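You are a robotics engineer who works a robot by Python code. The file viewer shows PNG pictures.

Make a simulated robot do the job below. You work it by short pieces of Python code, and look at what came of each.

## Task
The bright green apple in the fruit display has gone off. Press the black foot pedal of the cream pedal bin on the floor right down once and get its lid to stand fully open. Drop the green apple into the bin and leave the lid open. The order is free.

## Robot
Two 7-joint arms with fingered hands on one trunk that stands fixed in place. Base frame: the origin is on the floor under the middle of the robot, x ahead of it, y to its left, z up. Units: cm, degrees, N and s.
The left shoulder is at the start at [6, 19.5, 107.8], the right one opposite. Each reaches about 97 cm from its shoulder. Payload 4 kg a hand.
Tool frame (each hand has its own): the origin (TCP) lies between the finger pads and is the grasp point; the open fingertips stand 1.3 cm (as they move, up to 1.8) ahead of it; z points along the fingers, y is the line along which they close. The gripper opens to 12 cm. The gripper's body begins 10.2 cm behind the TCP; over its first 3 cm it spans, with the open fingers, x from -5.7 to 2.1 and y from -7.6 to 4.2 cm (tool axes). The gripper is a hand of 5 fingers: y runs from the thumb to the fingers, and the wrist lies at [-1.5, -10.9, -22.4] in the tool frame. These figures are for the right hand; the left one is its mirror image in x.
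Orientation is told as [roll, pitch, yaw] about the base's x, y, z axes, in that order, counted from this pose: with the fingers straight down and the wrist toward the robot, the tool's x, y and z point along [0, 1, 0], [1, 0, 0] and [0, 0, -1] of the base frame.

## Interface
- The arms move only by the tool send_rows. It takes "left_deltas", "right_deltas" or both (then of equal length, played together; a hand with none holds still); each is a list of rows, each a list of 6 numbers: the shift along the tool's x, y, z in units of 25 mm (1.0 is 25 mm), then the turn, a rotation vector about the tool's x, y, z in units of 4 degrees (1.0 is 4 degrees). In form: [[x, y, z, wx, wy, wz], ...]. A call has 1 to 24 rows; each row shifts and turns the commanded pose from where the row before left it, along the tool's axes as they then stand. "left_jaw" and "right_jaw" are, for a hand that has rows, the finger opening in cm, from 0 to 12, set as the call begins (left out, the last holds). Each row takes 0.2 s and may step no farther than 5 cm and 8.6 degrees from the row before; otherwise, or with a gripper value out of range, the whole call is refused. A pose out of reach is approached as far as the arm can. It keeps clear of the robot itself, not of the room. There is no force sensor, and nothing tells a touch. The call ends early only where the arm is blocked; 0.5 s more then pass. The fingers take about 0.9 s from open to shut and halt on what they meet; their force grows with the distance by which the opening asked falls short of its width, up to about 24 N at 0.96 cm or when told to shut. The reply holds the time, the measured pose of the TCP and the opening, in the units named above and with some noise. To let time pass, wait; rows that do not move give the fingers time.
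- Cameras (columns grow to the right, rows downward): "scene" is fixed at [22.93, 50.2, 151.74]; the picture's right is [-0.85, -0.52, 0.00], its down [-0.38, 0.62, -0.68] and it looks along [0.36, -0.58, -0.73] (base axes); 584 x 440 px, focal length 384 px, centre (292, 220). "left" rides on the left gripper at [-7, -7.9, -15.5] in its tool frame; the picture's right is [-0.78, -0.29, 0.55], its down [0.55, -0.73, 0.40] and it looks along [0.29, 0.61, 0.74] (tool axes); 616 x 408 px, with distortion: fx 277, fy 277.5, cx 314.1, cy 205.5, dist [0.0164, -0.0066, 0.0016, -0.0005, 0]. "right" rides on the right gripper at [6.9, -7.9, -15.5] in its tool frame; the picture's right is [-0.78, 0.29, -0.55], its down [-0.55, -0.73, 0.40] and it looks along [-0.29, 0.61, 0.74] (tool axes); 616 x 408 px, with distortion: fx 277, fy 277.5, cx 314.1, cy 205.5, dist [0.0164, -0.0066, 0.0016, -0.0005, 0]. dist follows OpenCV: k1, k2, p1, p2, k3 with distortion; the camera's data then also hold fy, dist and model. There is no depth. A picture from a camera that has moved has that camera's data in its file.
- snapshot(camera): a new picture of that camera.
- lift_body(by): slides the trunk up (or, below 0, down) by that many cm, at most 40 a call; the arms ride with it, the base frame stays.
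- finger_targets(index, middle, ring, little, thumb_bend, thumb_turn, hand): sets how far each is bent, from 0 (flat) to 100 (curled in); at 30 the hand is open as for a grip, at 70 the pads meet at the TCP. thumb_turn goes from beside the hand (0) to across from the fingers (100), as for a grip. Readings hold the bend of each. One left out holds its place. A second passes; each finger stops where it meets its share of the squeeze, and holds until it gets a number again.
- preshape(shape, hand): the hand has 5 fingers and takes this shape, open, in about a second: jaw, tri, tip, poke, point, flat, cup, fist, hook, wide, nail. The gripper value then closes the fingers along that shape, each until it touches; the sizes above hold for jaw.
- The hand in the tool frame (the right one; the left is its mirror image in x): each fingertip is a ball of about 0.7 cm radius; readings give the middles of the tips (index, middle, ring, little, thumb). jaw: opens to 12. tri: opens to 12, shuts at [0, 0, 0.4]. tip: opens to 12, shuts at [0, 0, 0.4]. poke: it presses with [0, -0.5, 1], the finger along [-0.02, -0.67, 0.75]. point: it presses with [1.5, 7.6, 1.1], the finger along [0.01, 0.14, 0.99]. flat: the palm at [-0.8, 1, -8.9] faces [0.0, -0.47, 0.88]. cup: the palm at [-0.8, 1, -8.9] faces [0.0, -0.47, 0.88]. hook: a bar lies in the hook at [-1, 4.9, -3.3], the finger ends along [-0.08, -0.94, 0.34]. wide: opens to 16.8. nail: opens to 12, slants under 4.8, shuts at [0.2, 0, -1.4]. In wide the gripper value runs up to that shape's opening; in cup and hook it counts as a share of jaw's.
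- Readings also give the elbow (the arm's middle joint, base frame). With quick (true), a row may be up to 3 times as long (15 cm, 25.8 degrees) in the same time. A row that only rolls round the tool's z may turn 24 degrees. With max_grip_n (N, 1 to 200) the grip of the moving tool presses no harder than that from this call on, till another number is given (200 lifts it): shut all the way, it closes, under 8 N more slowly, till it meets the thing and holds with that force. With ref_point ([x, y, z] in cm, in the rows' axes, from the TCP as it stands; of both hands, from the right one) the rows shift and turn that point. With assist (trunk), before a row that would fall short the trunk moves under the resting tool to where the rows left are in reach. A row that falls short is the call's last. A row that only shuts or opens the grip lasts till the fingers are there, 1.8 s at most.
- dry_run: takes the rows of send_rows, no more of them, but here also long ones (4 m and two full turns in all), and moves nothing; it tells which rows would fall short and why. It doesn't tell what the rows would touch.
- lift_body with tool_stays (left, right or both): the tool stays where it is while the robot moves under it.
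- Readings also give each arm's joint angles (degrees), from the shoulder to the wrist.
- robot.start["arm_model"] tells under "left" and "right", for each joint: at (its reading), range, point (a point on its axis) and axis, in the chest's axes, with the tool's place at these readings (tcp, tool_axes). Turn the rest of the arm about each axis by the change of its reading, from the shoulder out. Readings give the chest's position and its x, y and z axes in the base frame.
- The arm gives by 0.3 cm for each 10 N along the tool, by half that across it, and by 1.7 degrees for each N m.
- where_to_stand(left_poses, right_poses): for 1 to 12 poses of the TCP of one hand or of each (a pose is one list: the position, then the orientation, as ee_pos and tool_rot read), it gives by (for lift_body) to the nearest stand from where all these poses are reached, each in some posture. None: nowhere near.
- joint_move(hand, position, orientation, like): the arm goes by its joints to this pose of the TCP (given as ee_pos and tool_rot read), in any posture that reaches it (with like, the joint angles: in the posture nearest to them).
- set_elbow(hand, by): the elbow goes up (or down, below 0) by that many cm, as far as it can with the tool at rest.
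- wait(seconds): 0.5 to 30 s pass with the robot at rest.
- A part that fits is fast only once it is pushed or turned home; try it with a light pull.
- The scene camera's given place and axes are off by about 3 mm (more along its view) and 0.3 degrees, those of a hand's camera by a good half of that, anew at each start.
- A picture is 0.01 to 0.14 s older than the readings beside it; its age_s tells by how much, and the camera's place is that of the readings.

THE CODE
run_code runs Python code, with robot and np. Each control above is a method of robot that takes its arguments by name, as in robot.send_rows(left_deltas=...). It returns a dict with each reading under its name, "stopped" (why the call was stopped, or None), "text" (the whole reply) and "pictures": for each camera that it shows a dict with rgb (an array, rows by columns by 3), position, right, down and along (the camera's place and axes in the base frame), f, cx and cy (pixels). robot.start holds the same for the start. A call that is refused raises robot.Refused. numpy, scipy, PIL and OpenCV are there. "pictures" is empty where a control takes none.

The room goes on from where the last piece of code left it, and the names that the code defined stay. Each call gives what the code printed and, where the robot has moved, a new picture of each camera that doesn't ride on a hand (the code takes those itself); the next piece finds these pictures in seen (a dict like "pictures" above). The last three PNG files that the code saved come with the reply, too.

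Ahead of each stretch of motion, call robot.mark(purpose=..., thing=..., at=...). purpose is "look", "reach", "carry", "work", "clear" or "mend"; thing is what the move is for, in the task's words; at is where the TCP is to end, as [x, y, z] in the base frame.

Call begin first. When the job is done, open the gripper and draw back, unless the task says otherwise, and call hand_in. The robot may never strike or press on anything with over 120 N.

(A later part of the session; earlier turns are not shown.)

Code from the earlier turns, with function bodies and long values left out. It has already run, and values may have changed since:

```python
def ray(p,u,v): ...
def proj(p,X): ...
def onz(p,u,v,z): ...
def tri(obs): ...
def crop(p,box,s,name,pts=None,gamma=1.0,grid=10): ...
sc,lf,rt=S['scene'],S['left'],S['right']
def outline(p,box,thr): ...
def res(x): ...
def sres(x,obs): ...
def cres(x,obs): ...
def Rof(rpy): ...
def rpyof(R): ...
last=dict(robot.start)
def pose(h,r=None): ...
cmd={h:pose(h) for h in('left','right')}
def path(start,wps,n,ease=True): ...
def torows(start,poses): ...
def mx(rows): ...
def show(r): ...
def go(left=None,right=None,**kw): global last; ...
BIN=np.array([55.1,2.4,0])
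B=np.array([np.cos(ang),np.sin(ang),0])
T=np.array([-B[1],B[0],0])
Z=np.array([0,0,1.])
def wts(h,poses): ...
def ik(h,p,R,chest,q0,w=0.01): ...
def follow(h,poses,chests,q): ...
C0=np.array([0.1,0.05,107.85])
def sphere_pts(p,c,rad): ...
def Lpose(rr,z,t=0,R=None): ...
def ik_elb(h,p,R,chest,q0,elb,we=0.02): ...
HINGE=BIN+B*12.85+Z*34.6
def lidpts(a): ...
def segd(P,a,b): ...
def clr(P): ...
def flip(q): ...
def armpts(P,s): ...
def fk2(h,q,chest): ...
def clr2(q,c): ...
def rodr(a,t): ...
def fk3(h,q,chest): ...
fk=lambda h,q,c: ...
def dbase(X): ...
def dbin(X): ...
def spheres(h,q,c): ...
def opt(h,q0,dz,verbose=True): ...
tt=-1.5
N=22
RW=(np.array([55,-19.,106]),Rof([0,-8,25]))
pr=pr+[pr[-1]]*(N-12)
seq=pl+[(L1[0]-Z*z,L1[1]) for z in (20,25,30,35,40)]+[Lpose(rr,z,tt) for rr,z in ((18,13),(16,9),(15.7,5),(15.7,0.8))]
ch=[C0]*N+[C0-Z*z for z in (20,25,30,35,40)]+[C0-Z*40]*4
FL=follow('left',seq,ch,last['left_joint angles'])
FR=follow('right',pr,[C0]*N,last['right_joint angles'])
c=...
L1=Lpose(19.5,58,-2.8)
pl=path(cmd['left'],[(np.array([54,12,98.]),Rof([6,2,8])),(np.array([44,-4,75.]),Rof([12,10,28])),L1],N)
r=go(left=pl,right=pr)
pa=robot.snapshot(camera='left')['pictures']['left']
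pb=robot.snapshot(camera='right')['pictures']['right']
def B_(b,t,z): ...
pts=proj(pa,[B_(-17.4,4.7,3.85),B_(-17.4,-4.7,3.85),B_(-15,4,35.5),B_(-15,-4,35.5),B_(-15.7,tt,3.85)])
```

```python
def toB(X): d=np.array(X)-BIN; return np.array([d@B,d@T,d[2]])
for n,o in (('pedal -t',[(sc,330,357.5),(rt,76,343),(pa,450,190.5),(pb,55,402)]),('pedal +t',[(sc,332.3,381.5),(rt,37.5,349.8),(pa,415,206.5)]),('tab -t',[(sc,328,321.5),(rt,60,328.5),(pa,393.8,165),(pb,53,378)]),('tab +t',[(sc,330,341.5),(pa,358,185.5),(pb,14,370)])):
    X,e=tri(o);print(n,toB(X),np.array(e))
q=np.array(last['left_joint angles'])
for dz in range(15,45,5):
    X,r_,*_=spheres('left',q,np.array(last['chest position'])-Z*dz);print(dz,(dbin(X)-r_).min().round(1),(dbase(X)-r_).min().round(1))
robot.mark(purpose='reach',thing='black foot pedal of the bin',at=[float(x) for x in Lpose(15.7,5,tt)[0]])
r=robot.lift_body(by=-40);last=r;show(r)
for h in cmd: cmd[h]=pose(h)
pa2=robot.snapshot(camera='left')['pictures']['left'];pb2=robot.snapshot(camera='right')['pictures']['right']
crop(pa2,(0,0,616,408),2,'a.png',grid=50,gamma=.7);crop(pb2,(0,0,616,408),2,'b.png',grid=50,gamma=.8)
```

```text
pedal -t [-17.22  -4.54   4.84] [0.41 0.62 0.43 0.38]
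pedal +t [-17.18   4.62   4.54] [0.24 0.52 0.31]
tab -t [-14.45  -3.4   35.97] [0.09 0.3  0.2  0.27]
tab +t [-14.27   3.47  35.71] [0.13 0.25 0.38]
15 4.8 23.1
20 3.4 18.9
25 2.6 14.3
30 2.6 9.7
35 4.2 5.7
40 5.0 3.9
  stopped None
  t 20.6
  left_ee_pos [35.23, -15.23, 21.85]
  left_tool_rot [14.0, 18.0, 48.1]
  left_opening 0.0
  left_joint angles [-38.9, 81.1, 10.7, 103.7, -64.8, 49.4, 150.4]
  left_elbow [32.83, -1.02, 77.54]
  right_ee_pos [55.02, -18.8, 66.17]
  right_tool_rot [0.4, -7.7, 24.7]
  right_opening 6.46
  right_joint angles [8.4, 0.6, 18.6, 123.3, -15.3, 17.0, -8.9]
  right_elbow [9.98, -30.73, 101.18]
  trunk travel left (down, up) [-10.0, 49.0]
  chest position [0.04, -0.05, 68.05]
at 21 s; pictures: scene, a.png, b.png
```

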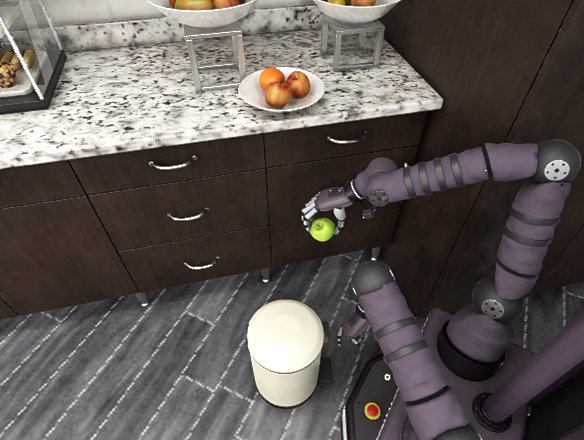

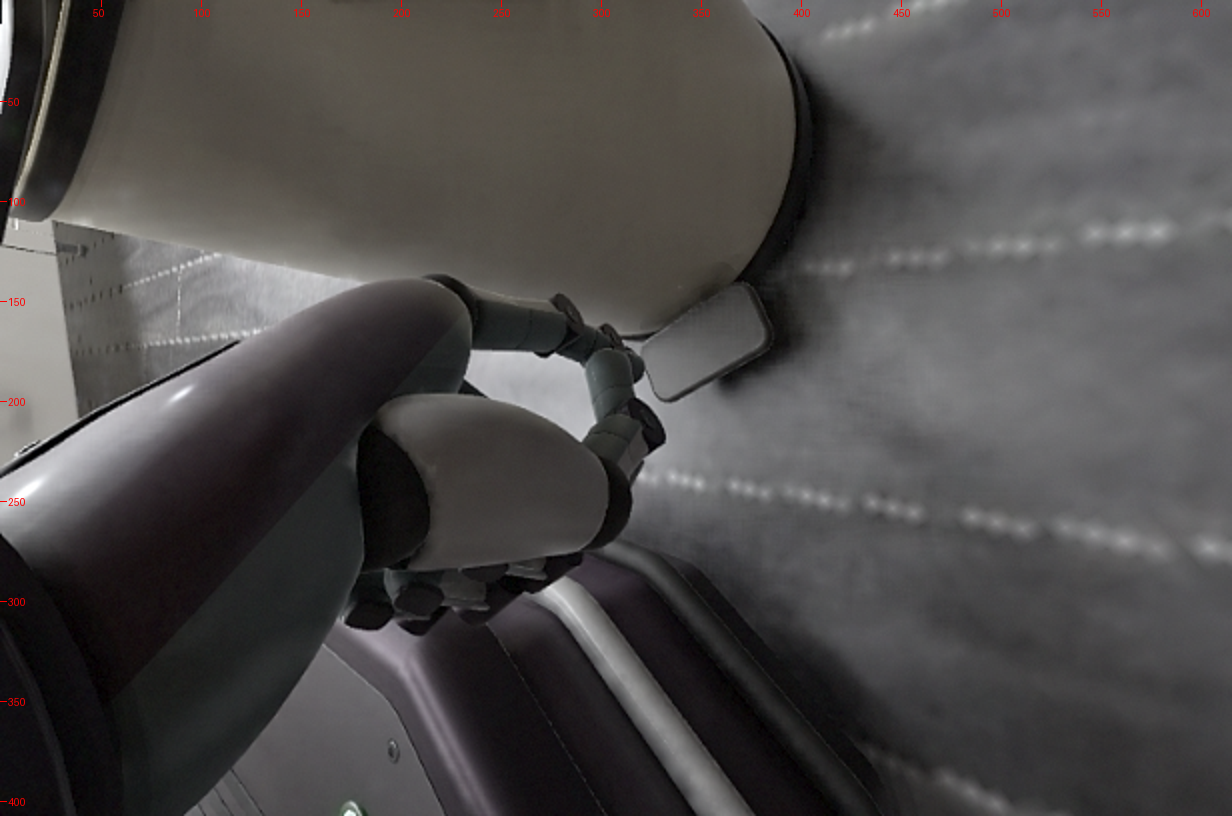

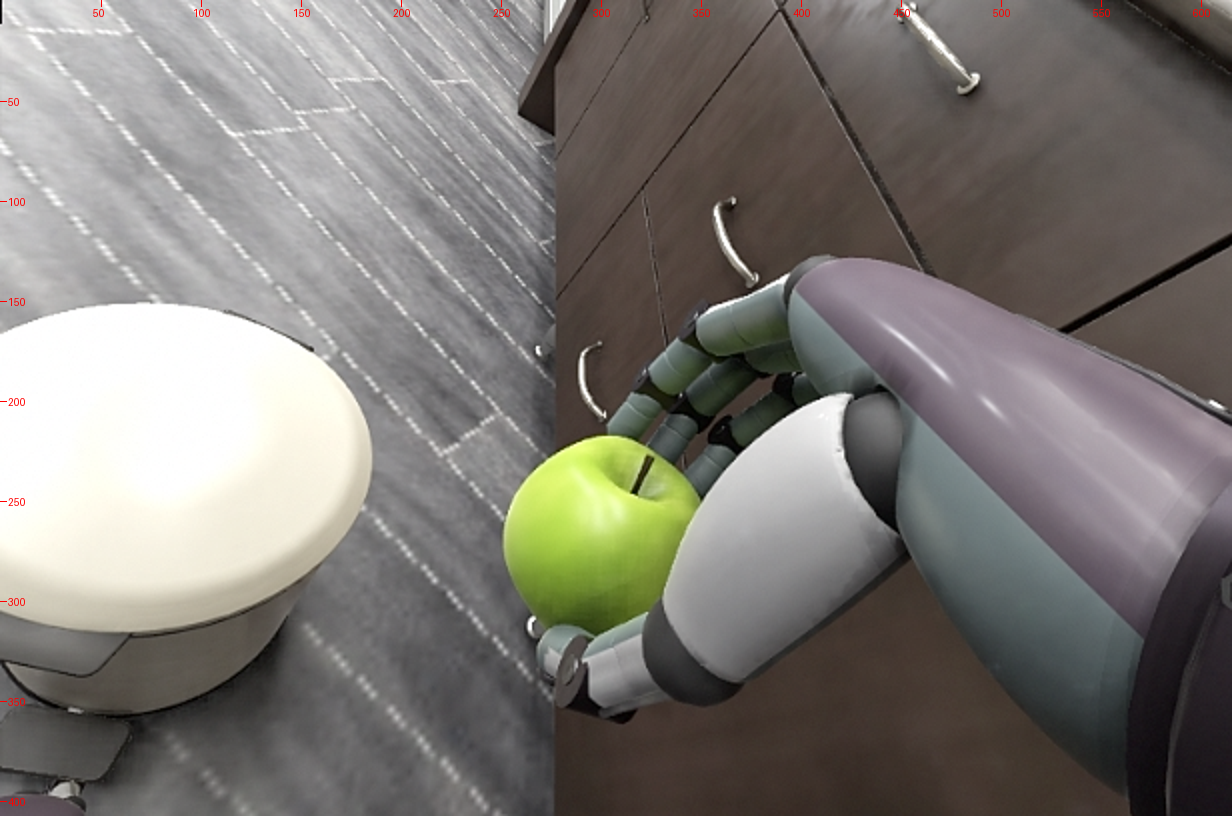

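```python
crop(pa2,(305,125,405,215),10,'a.png',gamma=.55,pts=proj(pa2,[B_(-17.2,4.6,4.7),B_(-17.2,-4.6,4.7),B_(-15.7,tt,4.7),B_(-12.5,4.6,4.7),B_(-12.5,-4.6,4.7)]))
crop(pb2,(0,330,100,408),10,'b.png',gamma=.6)
for zend in (1.0,0.0):
    pp=path(cmd['left'],[Lpose(16.5,10,tt),Lpose(15.6,6,tt)],6)+[Lpose(15.6,z,tt) for z in np.linspace(5,zend,5)]
    print(robot.dry_run(left_deltas=torows(cmd['left'],pp))['text'])
```

```text
every row is in reach
left fingertips at the last pose, as now bent (base frame): [[43.4, -7.8, 1.7], [39.0, -11.7, 11.5], [38.1, -10.8, 12.5], [37.5, -9.8, 13.2], [43.1, -10.0, 5.6]]
every row is in reach
left fingertips at the last pose, as now bent (base frame): [[43.4, -7.8, 0.6], [39.0, -11.7, 10.5], [38.1, -10.8, 11.5], [37.6, -9.8, 12.2], [43.2, -10.0, 4.6]]
at 21 s; pictures: scene, a.png, b.png
```

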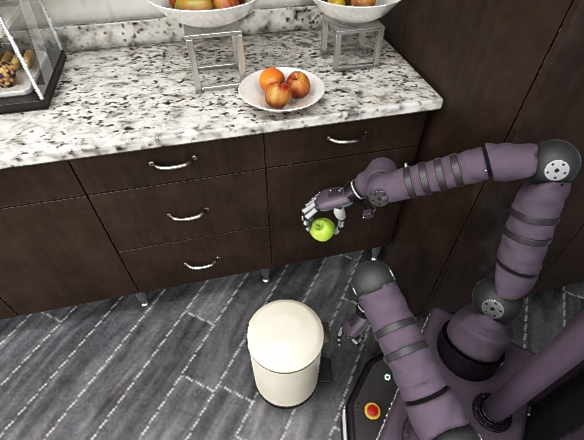

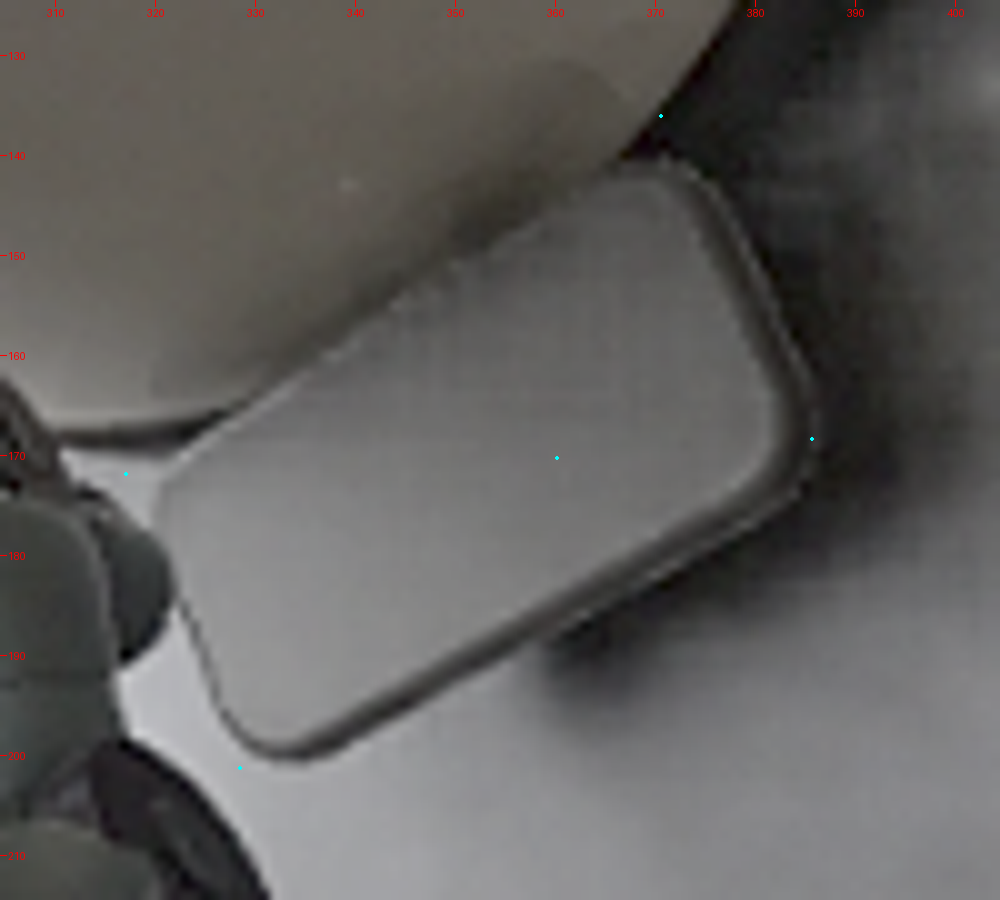

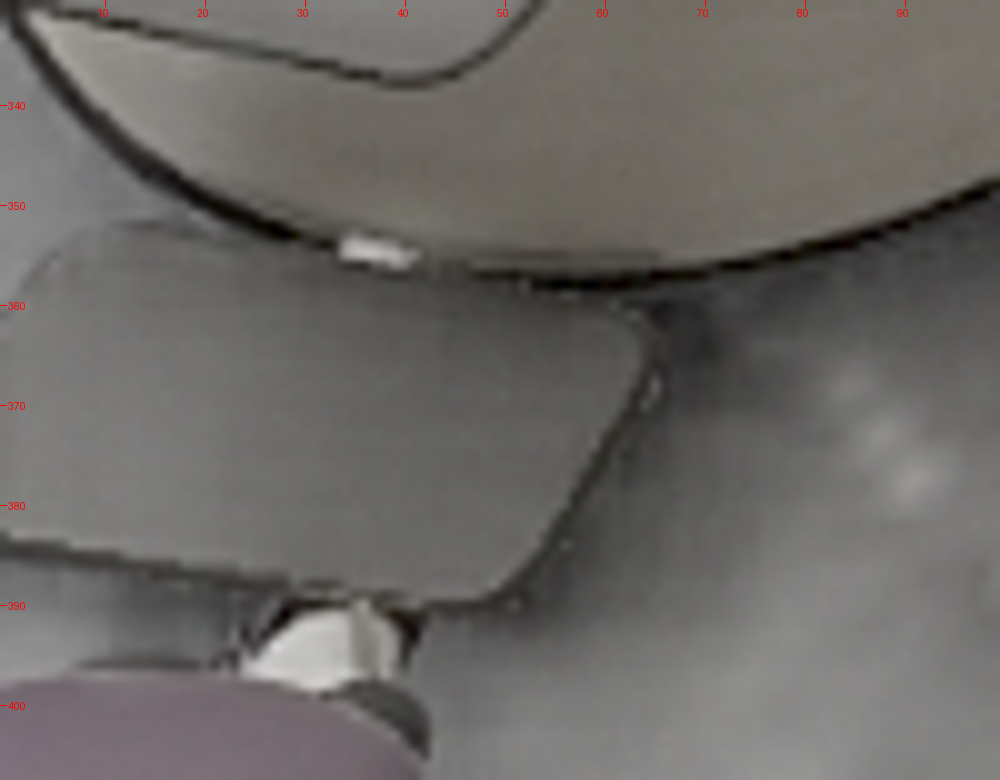

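```python
def tippos(r=None):
    r=r or last;p,R=pose('left',r);return p+R@np.array(r['left_fingertips'][0])
def look(tag=''):
    global ps_,pl_,pr_
    ps_=robot.snapshot(camera='scene')['pictures']['scene'];pl_=robot.snapshot(camera='left')['pictures']['left'];pr_=robot.snapshot(camera='right')['pictures']['right']
    crop(ps_,(190,220,410,420),5,'a.png',gamma=.8,grid=20);crop(pl_,(0,0,616,408),2,'b.png',grid=50,gamma=.7);crop(pr_,(0,0,616,408),2,'c.png',grid=50,gamma=.8)
robot.mark(purpose='reach',thing='black foot pedal of the bin',at=[float(x) for x in Lpose(15.5,5.2,tt)[0]])
r=go(left=path(cmd['left'],[Lpose(16.3,10,tt),Lpose(15.5,5.2,tt)],7))
print(toB(tippos()),r['left_bend'],r['left_fingertips'][0])
pl0=robot.snapshot(camera='left')['pictures']['left']
robot.mark(purpose='work',thing='black foot pedal of the bin',at=[float(x) for x in Lpose(15.5,1.2,tt)[0]])
r=go(left=[Lpose(15.5,z,tt) for z in (4.7,4.1,3.5,2.9)])
print(toB(tippos()),r['left_bend'],r['left_fingertips'][0])
look()
```

```text
left err [ 0.13  0.   -0.11] [-0.  -0.   0.1]
  stopped None
  t 22.8
  left_ee_pos [37.88, -11.86, 8.8]
  left_tool_rot [14.0, 18.0, 48.1]
  left_opening 0.0
  left_joint angles [-35.1, 97.5, 2.7, 90.4, -71.1, 41.7, 150.0]
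  left_elbow [33.82, -2.19, 66.46]
  right_ee_pos [55.03, -18.79, 66.12]
  right_tool_rot [0.4, -7.7, 24.7]
  right_opening 6.44
  right_joint angles [8.4, 0.5, 18.7, 123.1, -15.2, 17.4, -8.9]
  right_elbow [9.71, -30.8, 101.09]
  left joints allow a turn about the tool's z of [20.0, -60.0]
  trunk travel left (down, up) [-10.0, 49.0]
  chest position [0.14, -0.05, 67.77]
[-15.24  -1.66   5.79] [25.0, 100.0, 100.0, 100.0, 99.0, 88.0] [-1.46, 7.5, 0.39]
left err [ 0.22 -0.26  0.46] [ 1.03 -1.7   0.08]
  stopped None
  t 24.2
  left_ee_pos [37.97, -12.12, 7.07]
  left_tool_rot [13.4, 16.1, 47.9]
  left_opening 11.39
  left_joint angles [-35.6, 101.1, 2.5, 86.5, -72.0, 43.1, 151.1]
  left_elbow [33.26, -2.79, 64.91]
  right_ee_pos [55.04, -18.78, 66.1]
  right_tool_rot [0.4, -7.7, 24.7]
  right_opening 6.44
  right_joint angles [8.0, 0.6, 18.3, 123.1, -15.3, 17.3, -8.9]
  right_elbow [10.1, -31.19, 101.27]
  left joints allow a turn about the tool's z of [20.0, -50.0]
  trunk travel left (down, up) [-10.0, 49.0]
  chest position [0.1, -0.04, 67.79]
[-15.26  -1.77   4.29] [26.0, 100.0, 100.0, 100.0, 99.0, 88.0] [-1.3, 7.5, 0.44]
at 24 s; pictures: scene, a.png, b.png, c.png
```

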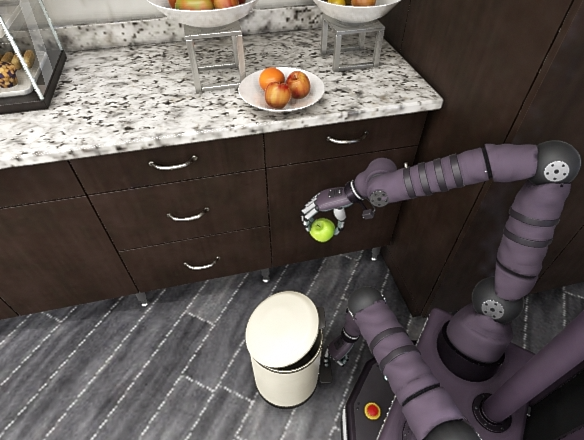

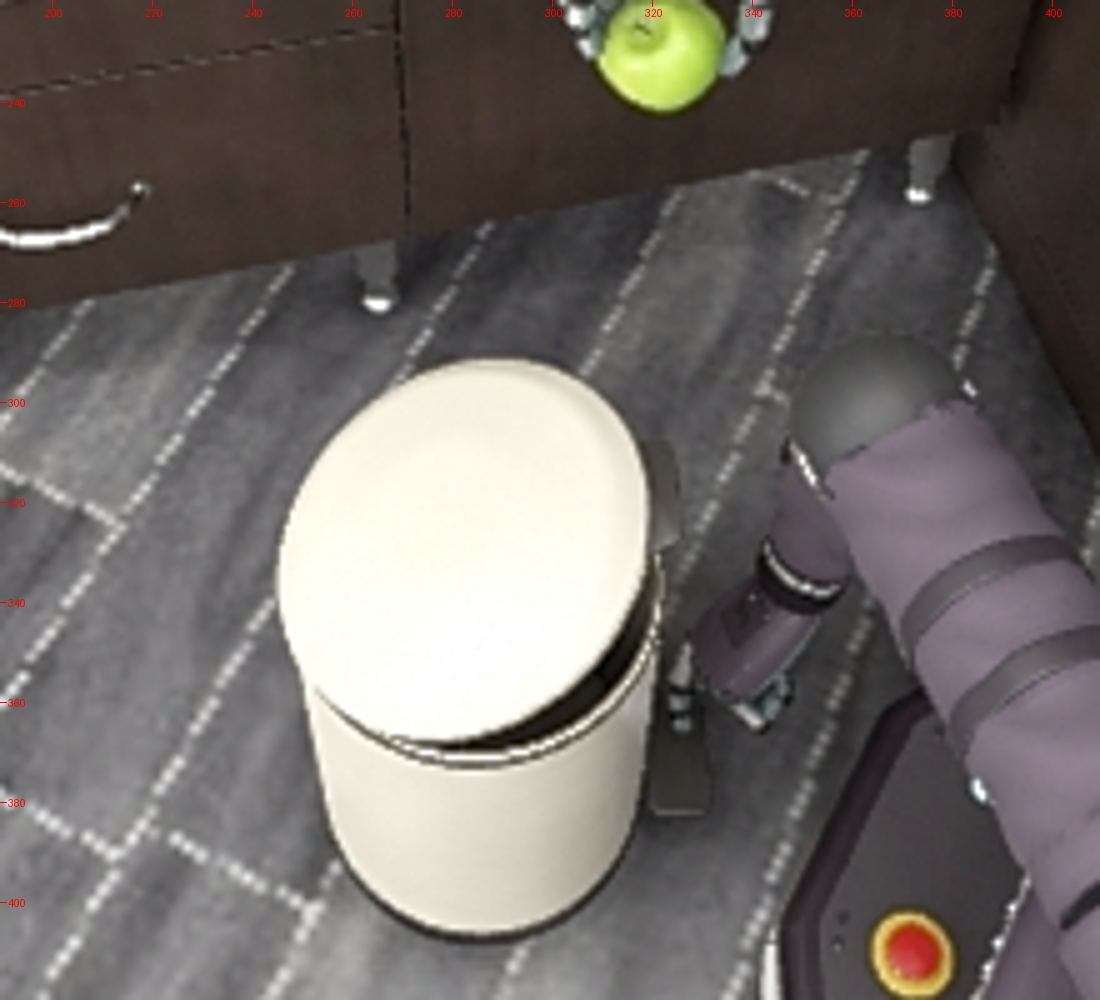

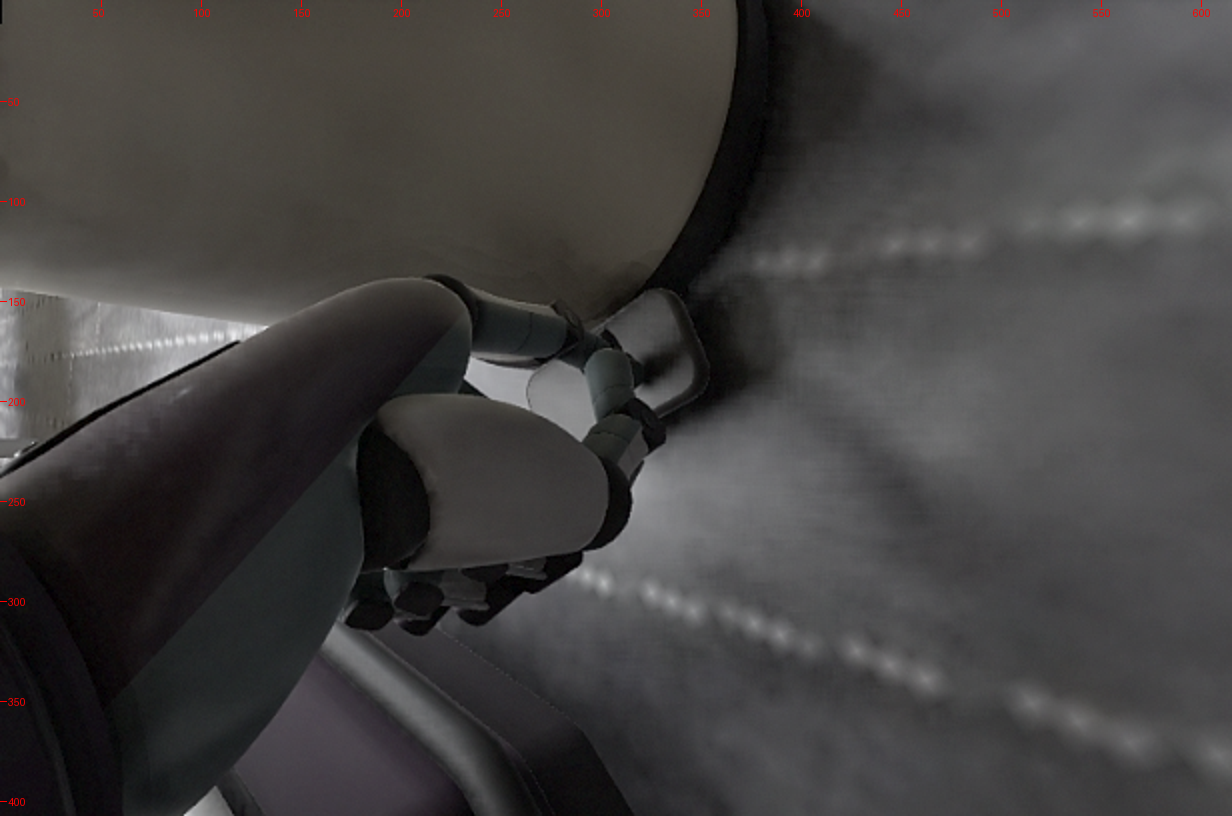

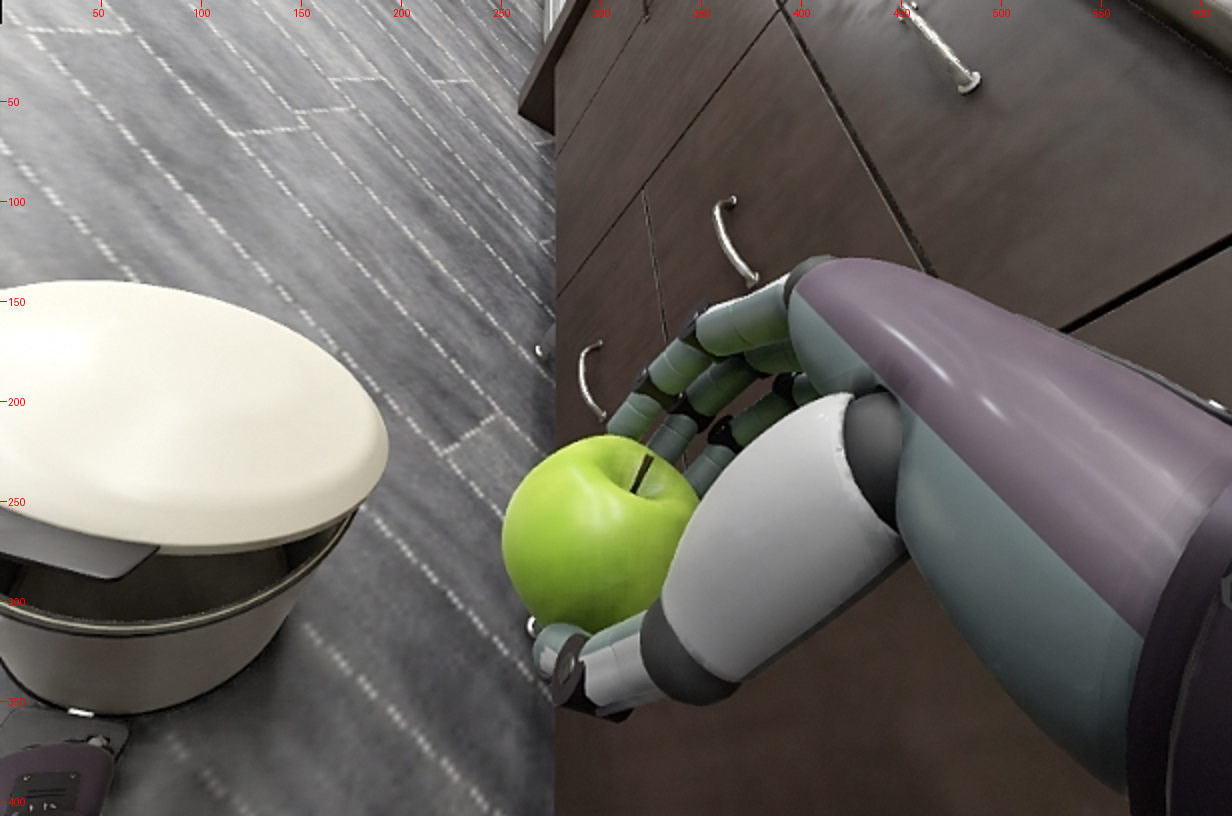

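```python
def tabangle(p,u,v,t=-3.4):
    best=None
    for a in np.arange(0,125,.5):
        c,s=np.cos(np.radians(a)),np.sin(np.radians(a));b0,z0=-14.45-12.85,35.9-34.6
        X=HINGE+B*(b0*c+z0*s)+Z*(-b0*s+z0*c)+T*t
        d=np.linalg.norm(proj(p,X)[0]-[u,v])
        if best is None or d<best[0]:best=(d,a)
    return best
print('lid',tabangle(pr_,59,290))
r=go(left=[Lpose(15.55,z,tt) for z in (2.5,2.1,1.7,1.3,1.0)])
print(toB(tippos()),r['left_bend'],r['left_fingertips'][0])
look()
```

```text
lid (np.float64(0.4677168688574221), np.float64(23.0))
left err [ 0.14 -0.17  0.64] [ 1.16 -1.55  0.32]
  stopped None
  t 25.9
  left_ee_pos [37.85, -12.06, 5.35]
  left_tool_rot [13.6, 16.1, 48.2]
  left_opening 0.0
  left_joint angles [-35.2, 104.3, 2.3, 83.0, -71.8, 42.9, 150.5]
  left_elbow [32.93, -2.99, 62.78]
  right_ee_pos [55.07, -18.84, 66.07]
  right_tool_rot [0.5, -7.9, 24.8]
  right_opening 6.44
  right_joint angles [8.0, 0.6, 18.3, 123.1, -15.2, 17.4, -8.9]
  right_elbow [10.03, -31.01, 101.23]
  left joints allow a turn about the tool's z of [20.0, -40.0]
  trunk travel left (down, up) [-10.0, 49.0]
  chest position [0.1, -0.04, 67.8]
[-15.23  -1.76   2.49] [24.0, 100.0, 100.0, 100.0, 99.0, 88.0] [-1.47, 7.58, 0.46]
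at 26 s; pictures: scene, a.png, b.png, c.png
```

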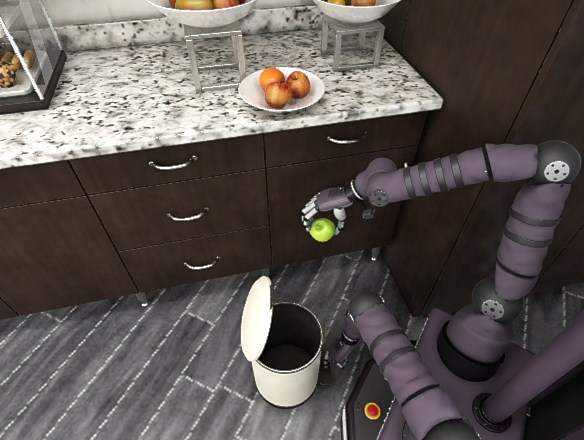

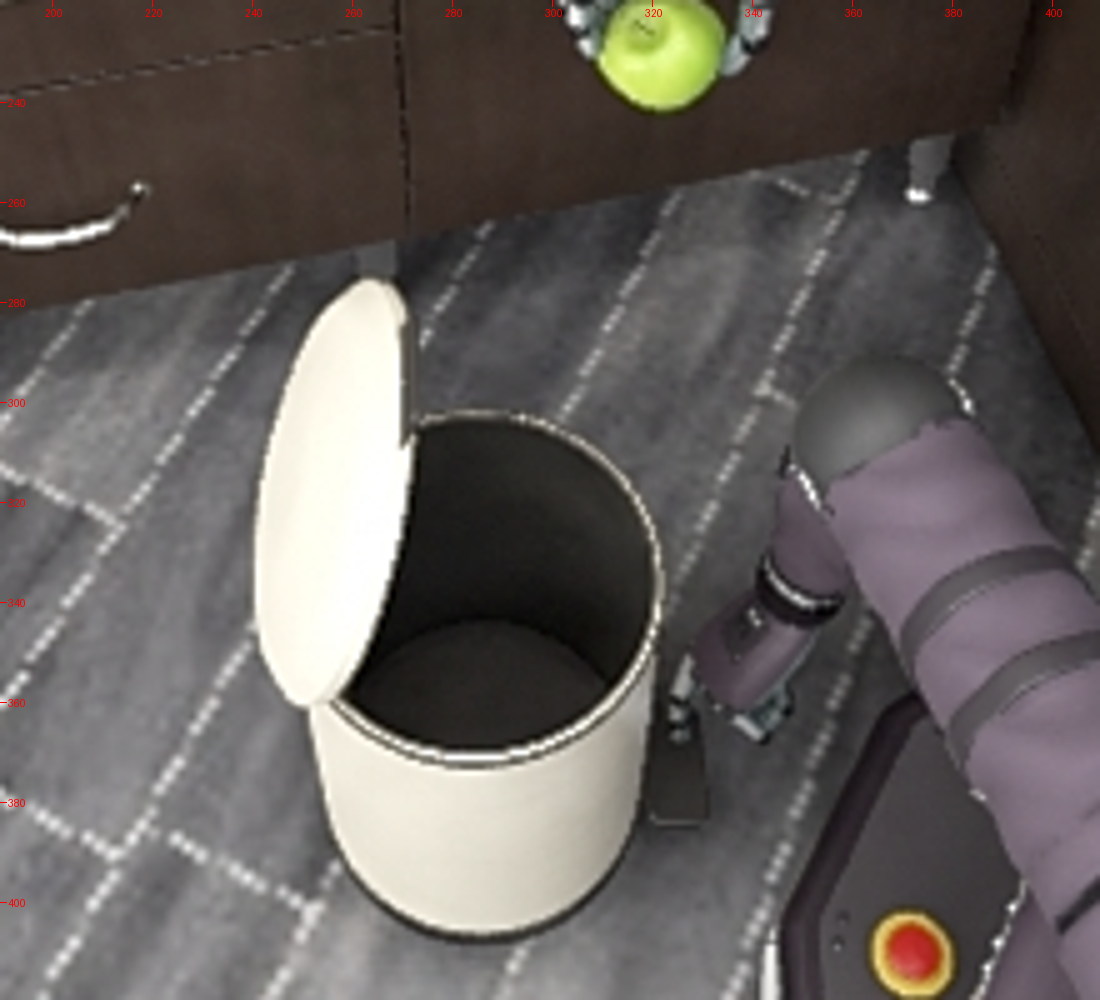

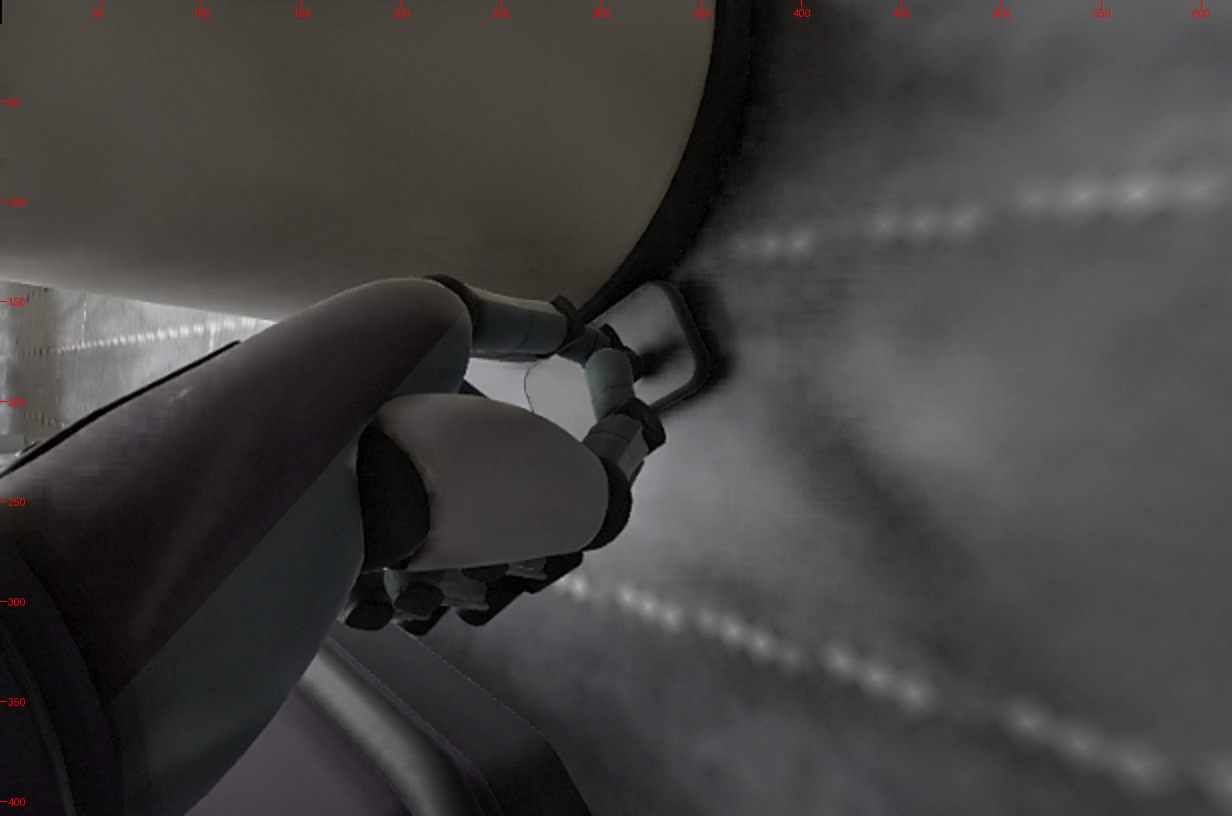

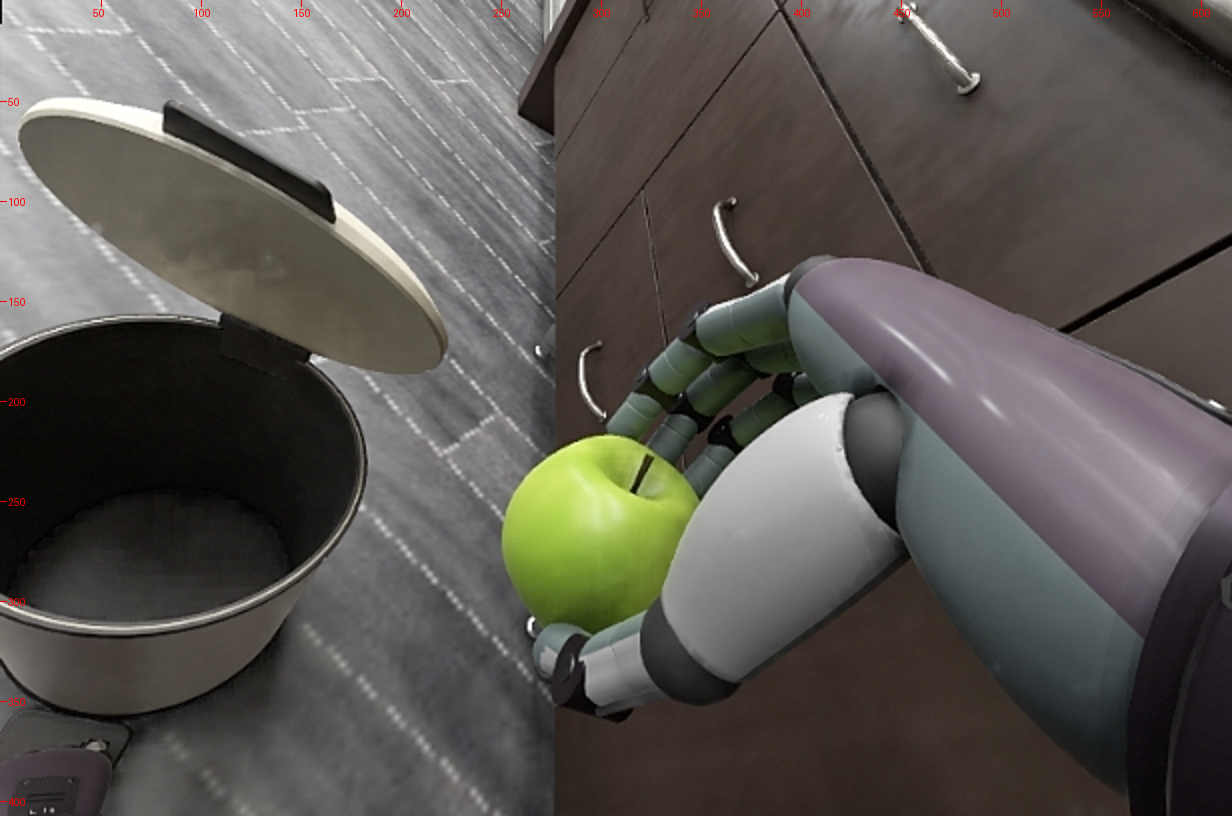

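```python
print('lid',tabangle(pr_,163,92),tabangle(ps_,271.5,285))
r=go(left=[Lpose(15.55,z,tt) for z in (0.75,0.5,0.3)])
print(toB(tippos()),r['left_bend'],r['left_fingertips'][0])
look()
```

```text
lid (np.float64(2.6439464742347387), np.float64(67.0)) (np.float64(2.1687735439264033), np.float64(66.5))
left err [ 0.34 -0.3   0.88] [ 1.88 -2.85  0.35]
  stopped None
  t 27.1
  left_ee_pos [38.05, -12.19, 4.89]
  left_tool_rot [13.1, 14.7, 48.1]
  left_opening 11.42
  left_joint angles [-36.1, 105.1, 1.9, 82.1, -71.9, 43.7, 151.5]
  left_elbow [32.38, -3.29, 62.89]
  right_ee_pos [55.05, -18.85, 66.04]
  right_tool_rot [0.5, -7.9, 24.8]
  right_opening 6.44
  right_joint angles [8.0, 0.7, 18.3, 123.1, -15.2, 17.3, -9.0]
  right_elbow [10.02, -30.92, 101.22]
  left joints allow a turn about the tool's z of [20.0, -40.0]
  trunk travel left (down, up) [-10.0, 49.0]
  chest position [0.04, -0.11, 67.71]
[-15.29  -1.87   2.2 ] [25.0, 100.0, 100.0, 100.0, 99.0, 88.0] [-1.33, 7.4, 0.55]
at 27 s; pictures: scene, a.png, b.png, c.png
```

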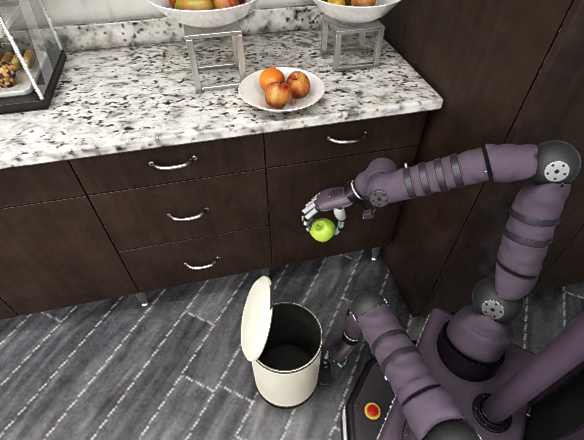

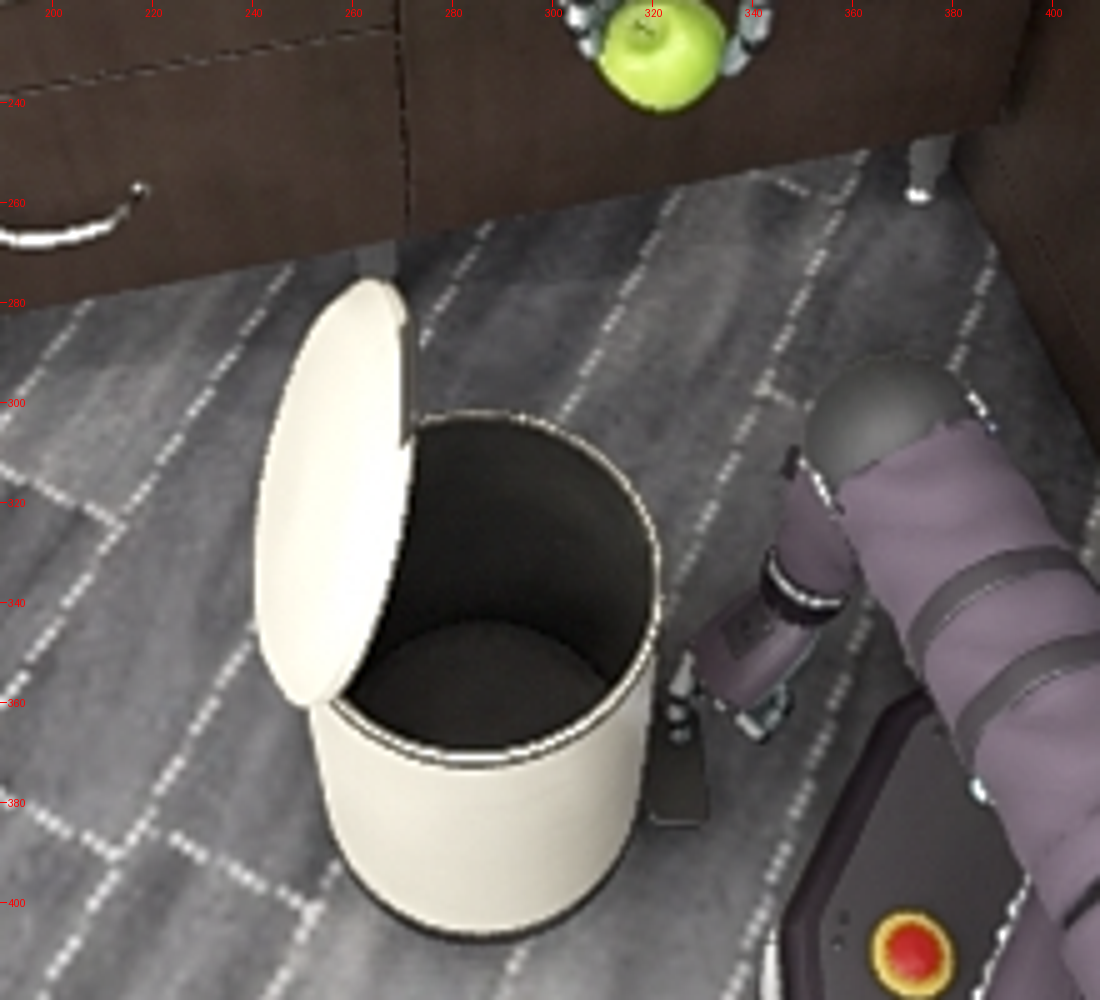

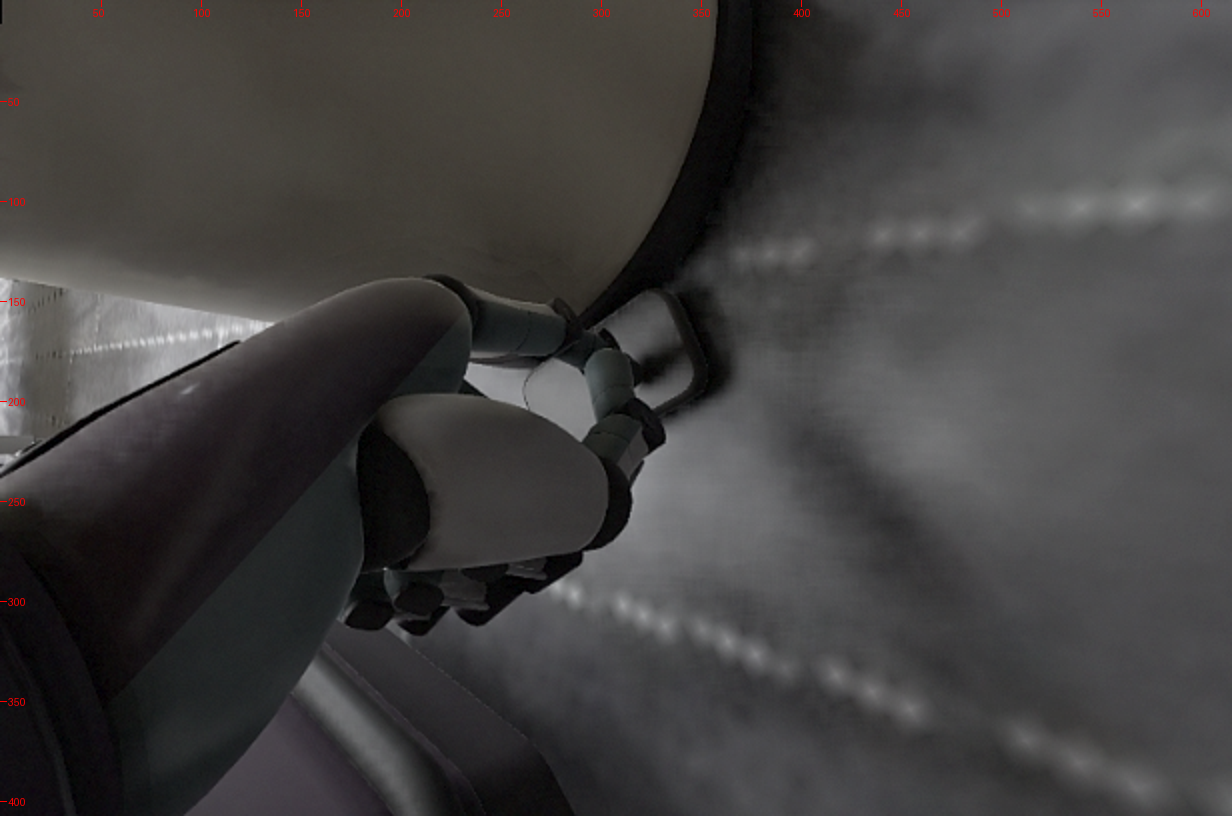

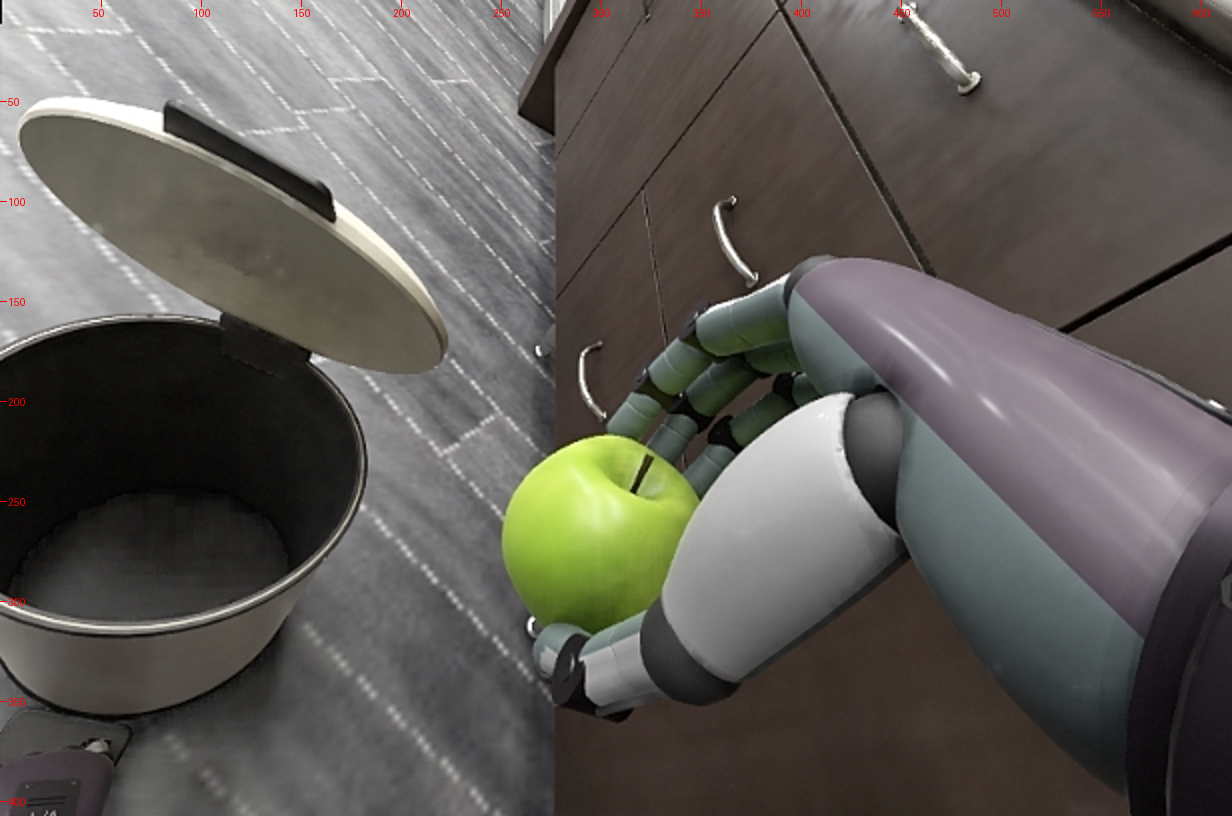

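```python
CH=np.array(last['chest position'])
qL=np.array(last['left_joint angles']);XL,rL,_,_,PL,eL=spheres('left',qL,CH)
XL=np.vstack([XL,np.linspace(PL[4],PL[3],3),np.linspace(PL[3],PL[1],7)]);rL=np.r_[rL,[6]*3,[6]*7]
# right hand, jaw shape (open)
HR=np.array([[.6,6.7,.5,.7],[-1.1,6.7,.5,.7],[-2.7,6.8,0,.7],[-4.3,6.9,-1.8,.7],[.6,7,-2.2,.9],[-2.7,7,-2.6,.9],[.8,6.5,-4.7,1],[-2.7,6.5,-4.9,1],[-4.4,6.5,-5.5,1],[1.2,3.5,-8.2,1.3],[-4.5,3.2,-8.8,1.3],[0,-6.7,.1,.8],[0,-6.5,-3,1.1],[0,-5,-7,1.8],[-1.5,-1,-11,4],[-1.5,-5,-14.5,4],[-1.5,-8,-18.5,4.2],[-1.5,-10.9,-22.4,4.5],[6.9,-7.9,-15.5,3]])
def lidframe(a):
    c,s=np.cos(np.radians(a)),np.sin(np.radians(a));return -B*c+Z*s, -B*s-Z*c   # along lid, underside normal
def dlid(X,a):
    u,n=lidframe(a);d=X-HINGE;x=d@u;y=d@T;h=d@n
    r=np.minimum(np.hypot(x-12.85,y)-12.7,np.maximum(np.abs(x-25)-2.4,np.abs(y)-3.6));z=np.maximum(h-0,-h-2.5)
    return np.hypot(np.maximum(r,0),np.maximum(z,0))+np.minimum(np.maximum(r,z),0)
def drim(X): return np.hypot(np.hypot(X[:,0]-BIN[0],X[:,1]-BIN[1])-12,np.maximum(X[:,2]-34.8,0))-0.4
def rsph(q):
    p,R,P,e=fk3('right',q,CH);return np.vstack([HR[:,:3]@R.T+p,np.linspace(e,P[4],8),P[3]]),np.r_[HR[:,3],[4.5]*8,6],P
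def report(poses,a,q=None,step=1):
    F=follow('right',poses,[CH]*len(poses),last['right_joint angles'] if q is None else q)
    for i,(q,e,P) in enumerate(F):
        if (len(F)-1-i)%step: continue
        X,r_,P=rsph(q);aa=a if np.isscalar(a) else a[i]
        print(toB(poses[i][0]).round(1),q.round(),round(e,2),'elb',P[3].round(),'arms',(np.linalg.norm(X[:,None]-XL[None],axis=2)-r_[:,None]-rL[None]).min().round(1),'lid',(dlid(X,aa)-r_).min().round(1),int((dlid(X,aa)-r_).argmin()),'rim',(drim(X)-r_).min().round(1))
    return F[-1][0]
cmd['right']=pose('right')
for rpy in ([0,-15,70],[0,-25,85],[15,-20,65],[0,-10,90],[20,-10,60]):
    Rd=Rof(rpy);D=B_(-2.5,-0.5,40)
    print(rpy)
    pd=path(cmd['right'],[(B_(-7,-8,52),Rof(np.array(rpy)*.7+np.array([0,-8,25])*.3)),(D,Rd)],12)
    report(pd,67,step=3)
```

```text
[0, -15, 70]
[-10.1 -13.7  60.6] [ 18.   8.  28. 122.   6.  14. -40.] 0.03 elb [ 14. -32. 100.] arms 10.7 lid 8.8 6 rim 25.2
[-7.5 -8.8 53.2] [ 31.  23.  44. 121.  10.  11. -62.] 0.01 elb [ 21. -36.  95.] arms 5.7 lid 3.8 2 rim 16.5
[-4.6 -3.9 45.6] [ 28.  39.  42. 120.   4.   6. -69.] 0.0 elb [ 28. -37.  89.] arms 1.1 lid 2.1 8 rim 7.8
[-2.5 -0.5 40. ] [ 25.  50.  40. 116.  -0.   5. -73.] 0.0 elb [ 33. -36.  84.] arms -0.3 lid 2.3 8 rim 3.4
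[0, -25, 85]
[-10.6 -14.6  62. ] [ 20.   7.  27. 118.  21.  20. -57.] 0.03 elb [ 14. -32. 100.] arms 12.5 lid 9.7 4 rim 26.7
[ -8.2 -10.1  55.2] [ 34.  22.  40. 115.  34.  24. -91.] 0.01 elb [ 20. -37.  95.] arms 8.7 lid 5.0 1 rim 18.3
[-5.1 -4.8 47. ] [  33.   41.   42.  110.   27.   26. -104.] 0.0 elb [ 28. -39.  87.] arms 4.1 lid 2.4 8 rim 8.5
[-2.5 -0.5 40. ] [  29.   56.   40.  102.   21.   29. -109.] 0.0 elb [ 34. -38.  80.] arms 2.7 lid 2.8 8 rim 3.3
[15, -20, 65]
[-10.2 -13.8  60.7] [ 21.   9.  29. 119.  16.  18. -48.] 0.03 elb [ 15. -33.  99.] arms 11.7 lid 9.3 6 rim 25.3
[-7.5 -8.9 53.4] [ 35.  26.  43. 115.  25.  20. -73.] 0.01 elb [ 22. -38.  94.] arms 7.9 lid 4.0 2 rim 16.4
[-4.6 -4.  45.7] [ 33.  44.  43. 111.  20.  20. -81.] 0.0 elb [ 29. -39.  86.] arms 3.9 lid 2.2 8 rim 7.5
[-2.5 -0.5 40. ] [ 30.  56.  41. 105.  16.  21. -84.] 0.0 elb [ 34. -38.  80.] arms 2.3 lid 2.3 8 rim 3.1
[0, -10, 90]
[-10.7 -14.7  62.2] [ 16.   7.  26. 118.  10.  22. -47.] 0.02 elb [ 14. -32. 100.] arms 13.0 lid 9.6 4 rim 26.8
[ -8.3 -10.3  55.5] [ 24.  21.  35. 114.  15.  26. -71.] 0.0 elb [ 21. -34.  96.] arms 9.2 lid 4.7 2 rim 19.7
[-5.2 -5.  47.2] [ 21.  37.  36. 110.   8.  27. -81.] 0.0 elb [ 29. -35.  90.] arms 5.2 lid 1.7 8 rim 10.2
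[-2.5 -0.5 40. ] [ 17.  51.  34. 104.   2.  28. -86.] 0.0 elb [ 35. -32.  84.] arms 3.4 lid 2.3 8 rim 4.0
[20, -10, 60]
[-10.1 -13.6  60.4] [ 18.  10.  28. 119.   8.  19. -38.] 0.02 elb [ 15. -32.  99.] arms 11.9 lid 9.2 6 rim 24.9
[-7.3 -8.6 52.9] [ 27.  26.  38. 114.  14.  22. -56.] 0.0 elb [ 23. -36.  94.] arms 8.3 lid 3.7 4 rim 16.5
[-4.5 -3.8 45.3] [ 24.  42.  37. 110.  10.  20. -60.] 0.0 elb [ 30. -36.  88.] arms 4.8 lid 2.0 8 rim 8.1
[-2.5 -0.5 40. ] [ 21.  53.  36. 104.   6.  21. -62.] 0.0 elb [ 34. -34.  83.] arms 4.2 lid 2.0 8 rim 3.7
at 27 s; pictures: none, as the robot has not moved
```

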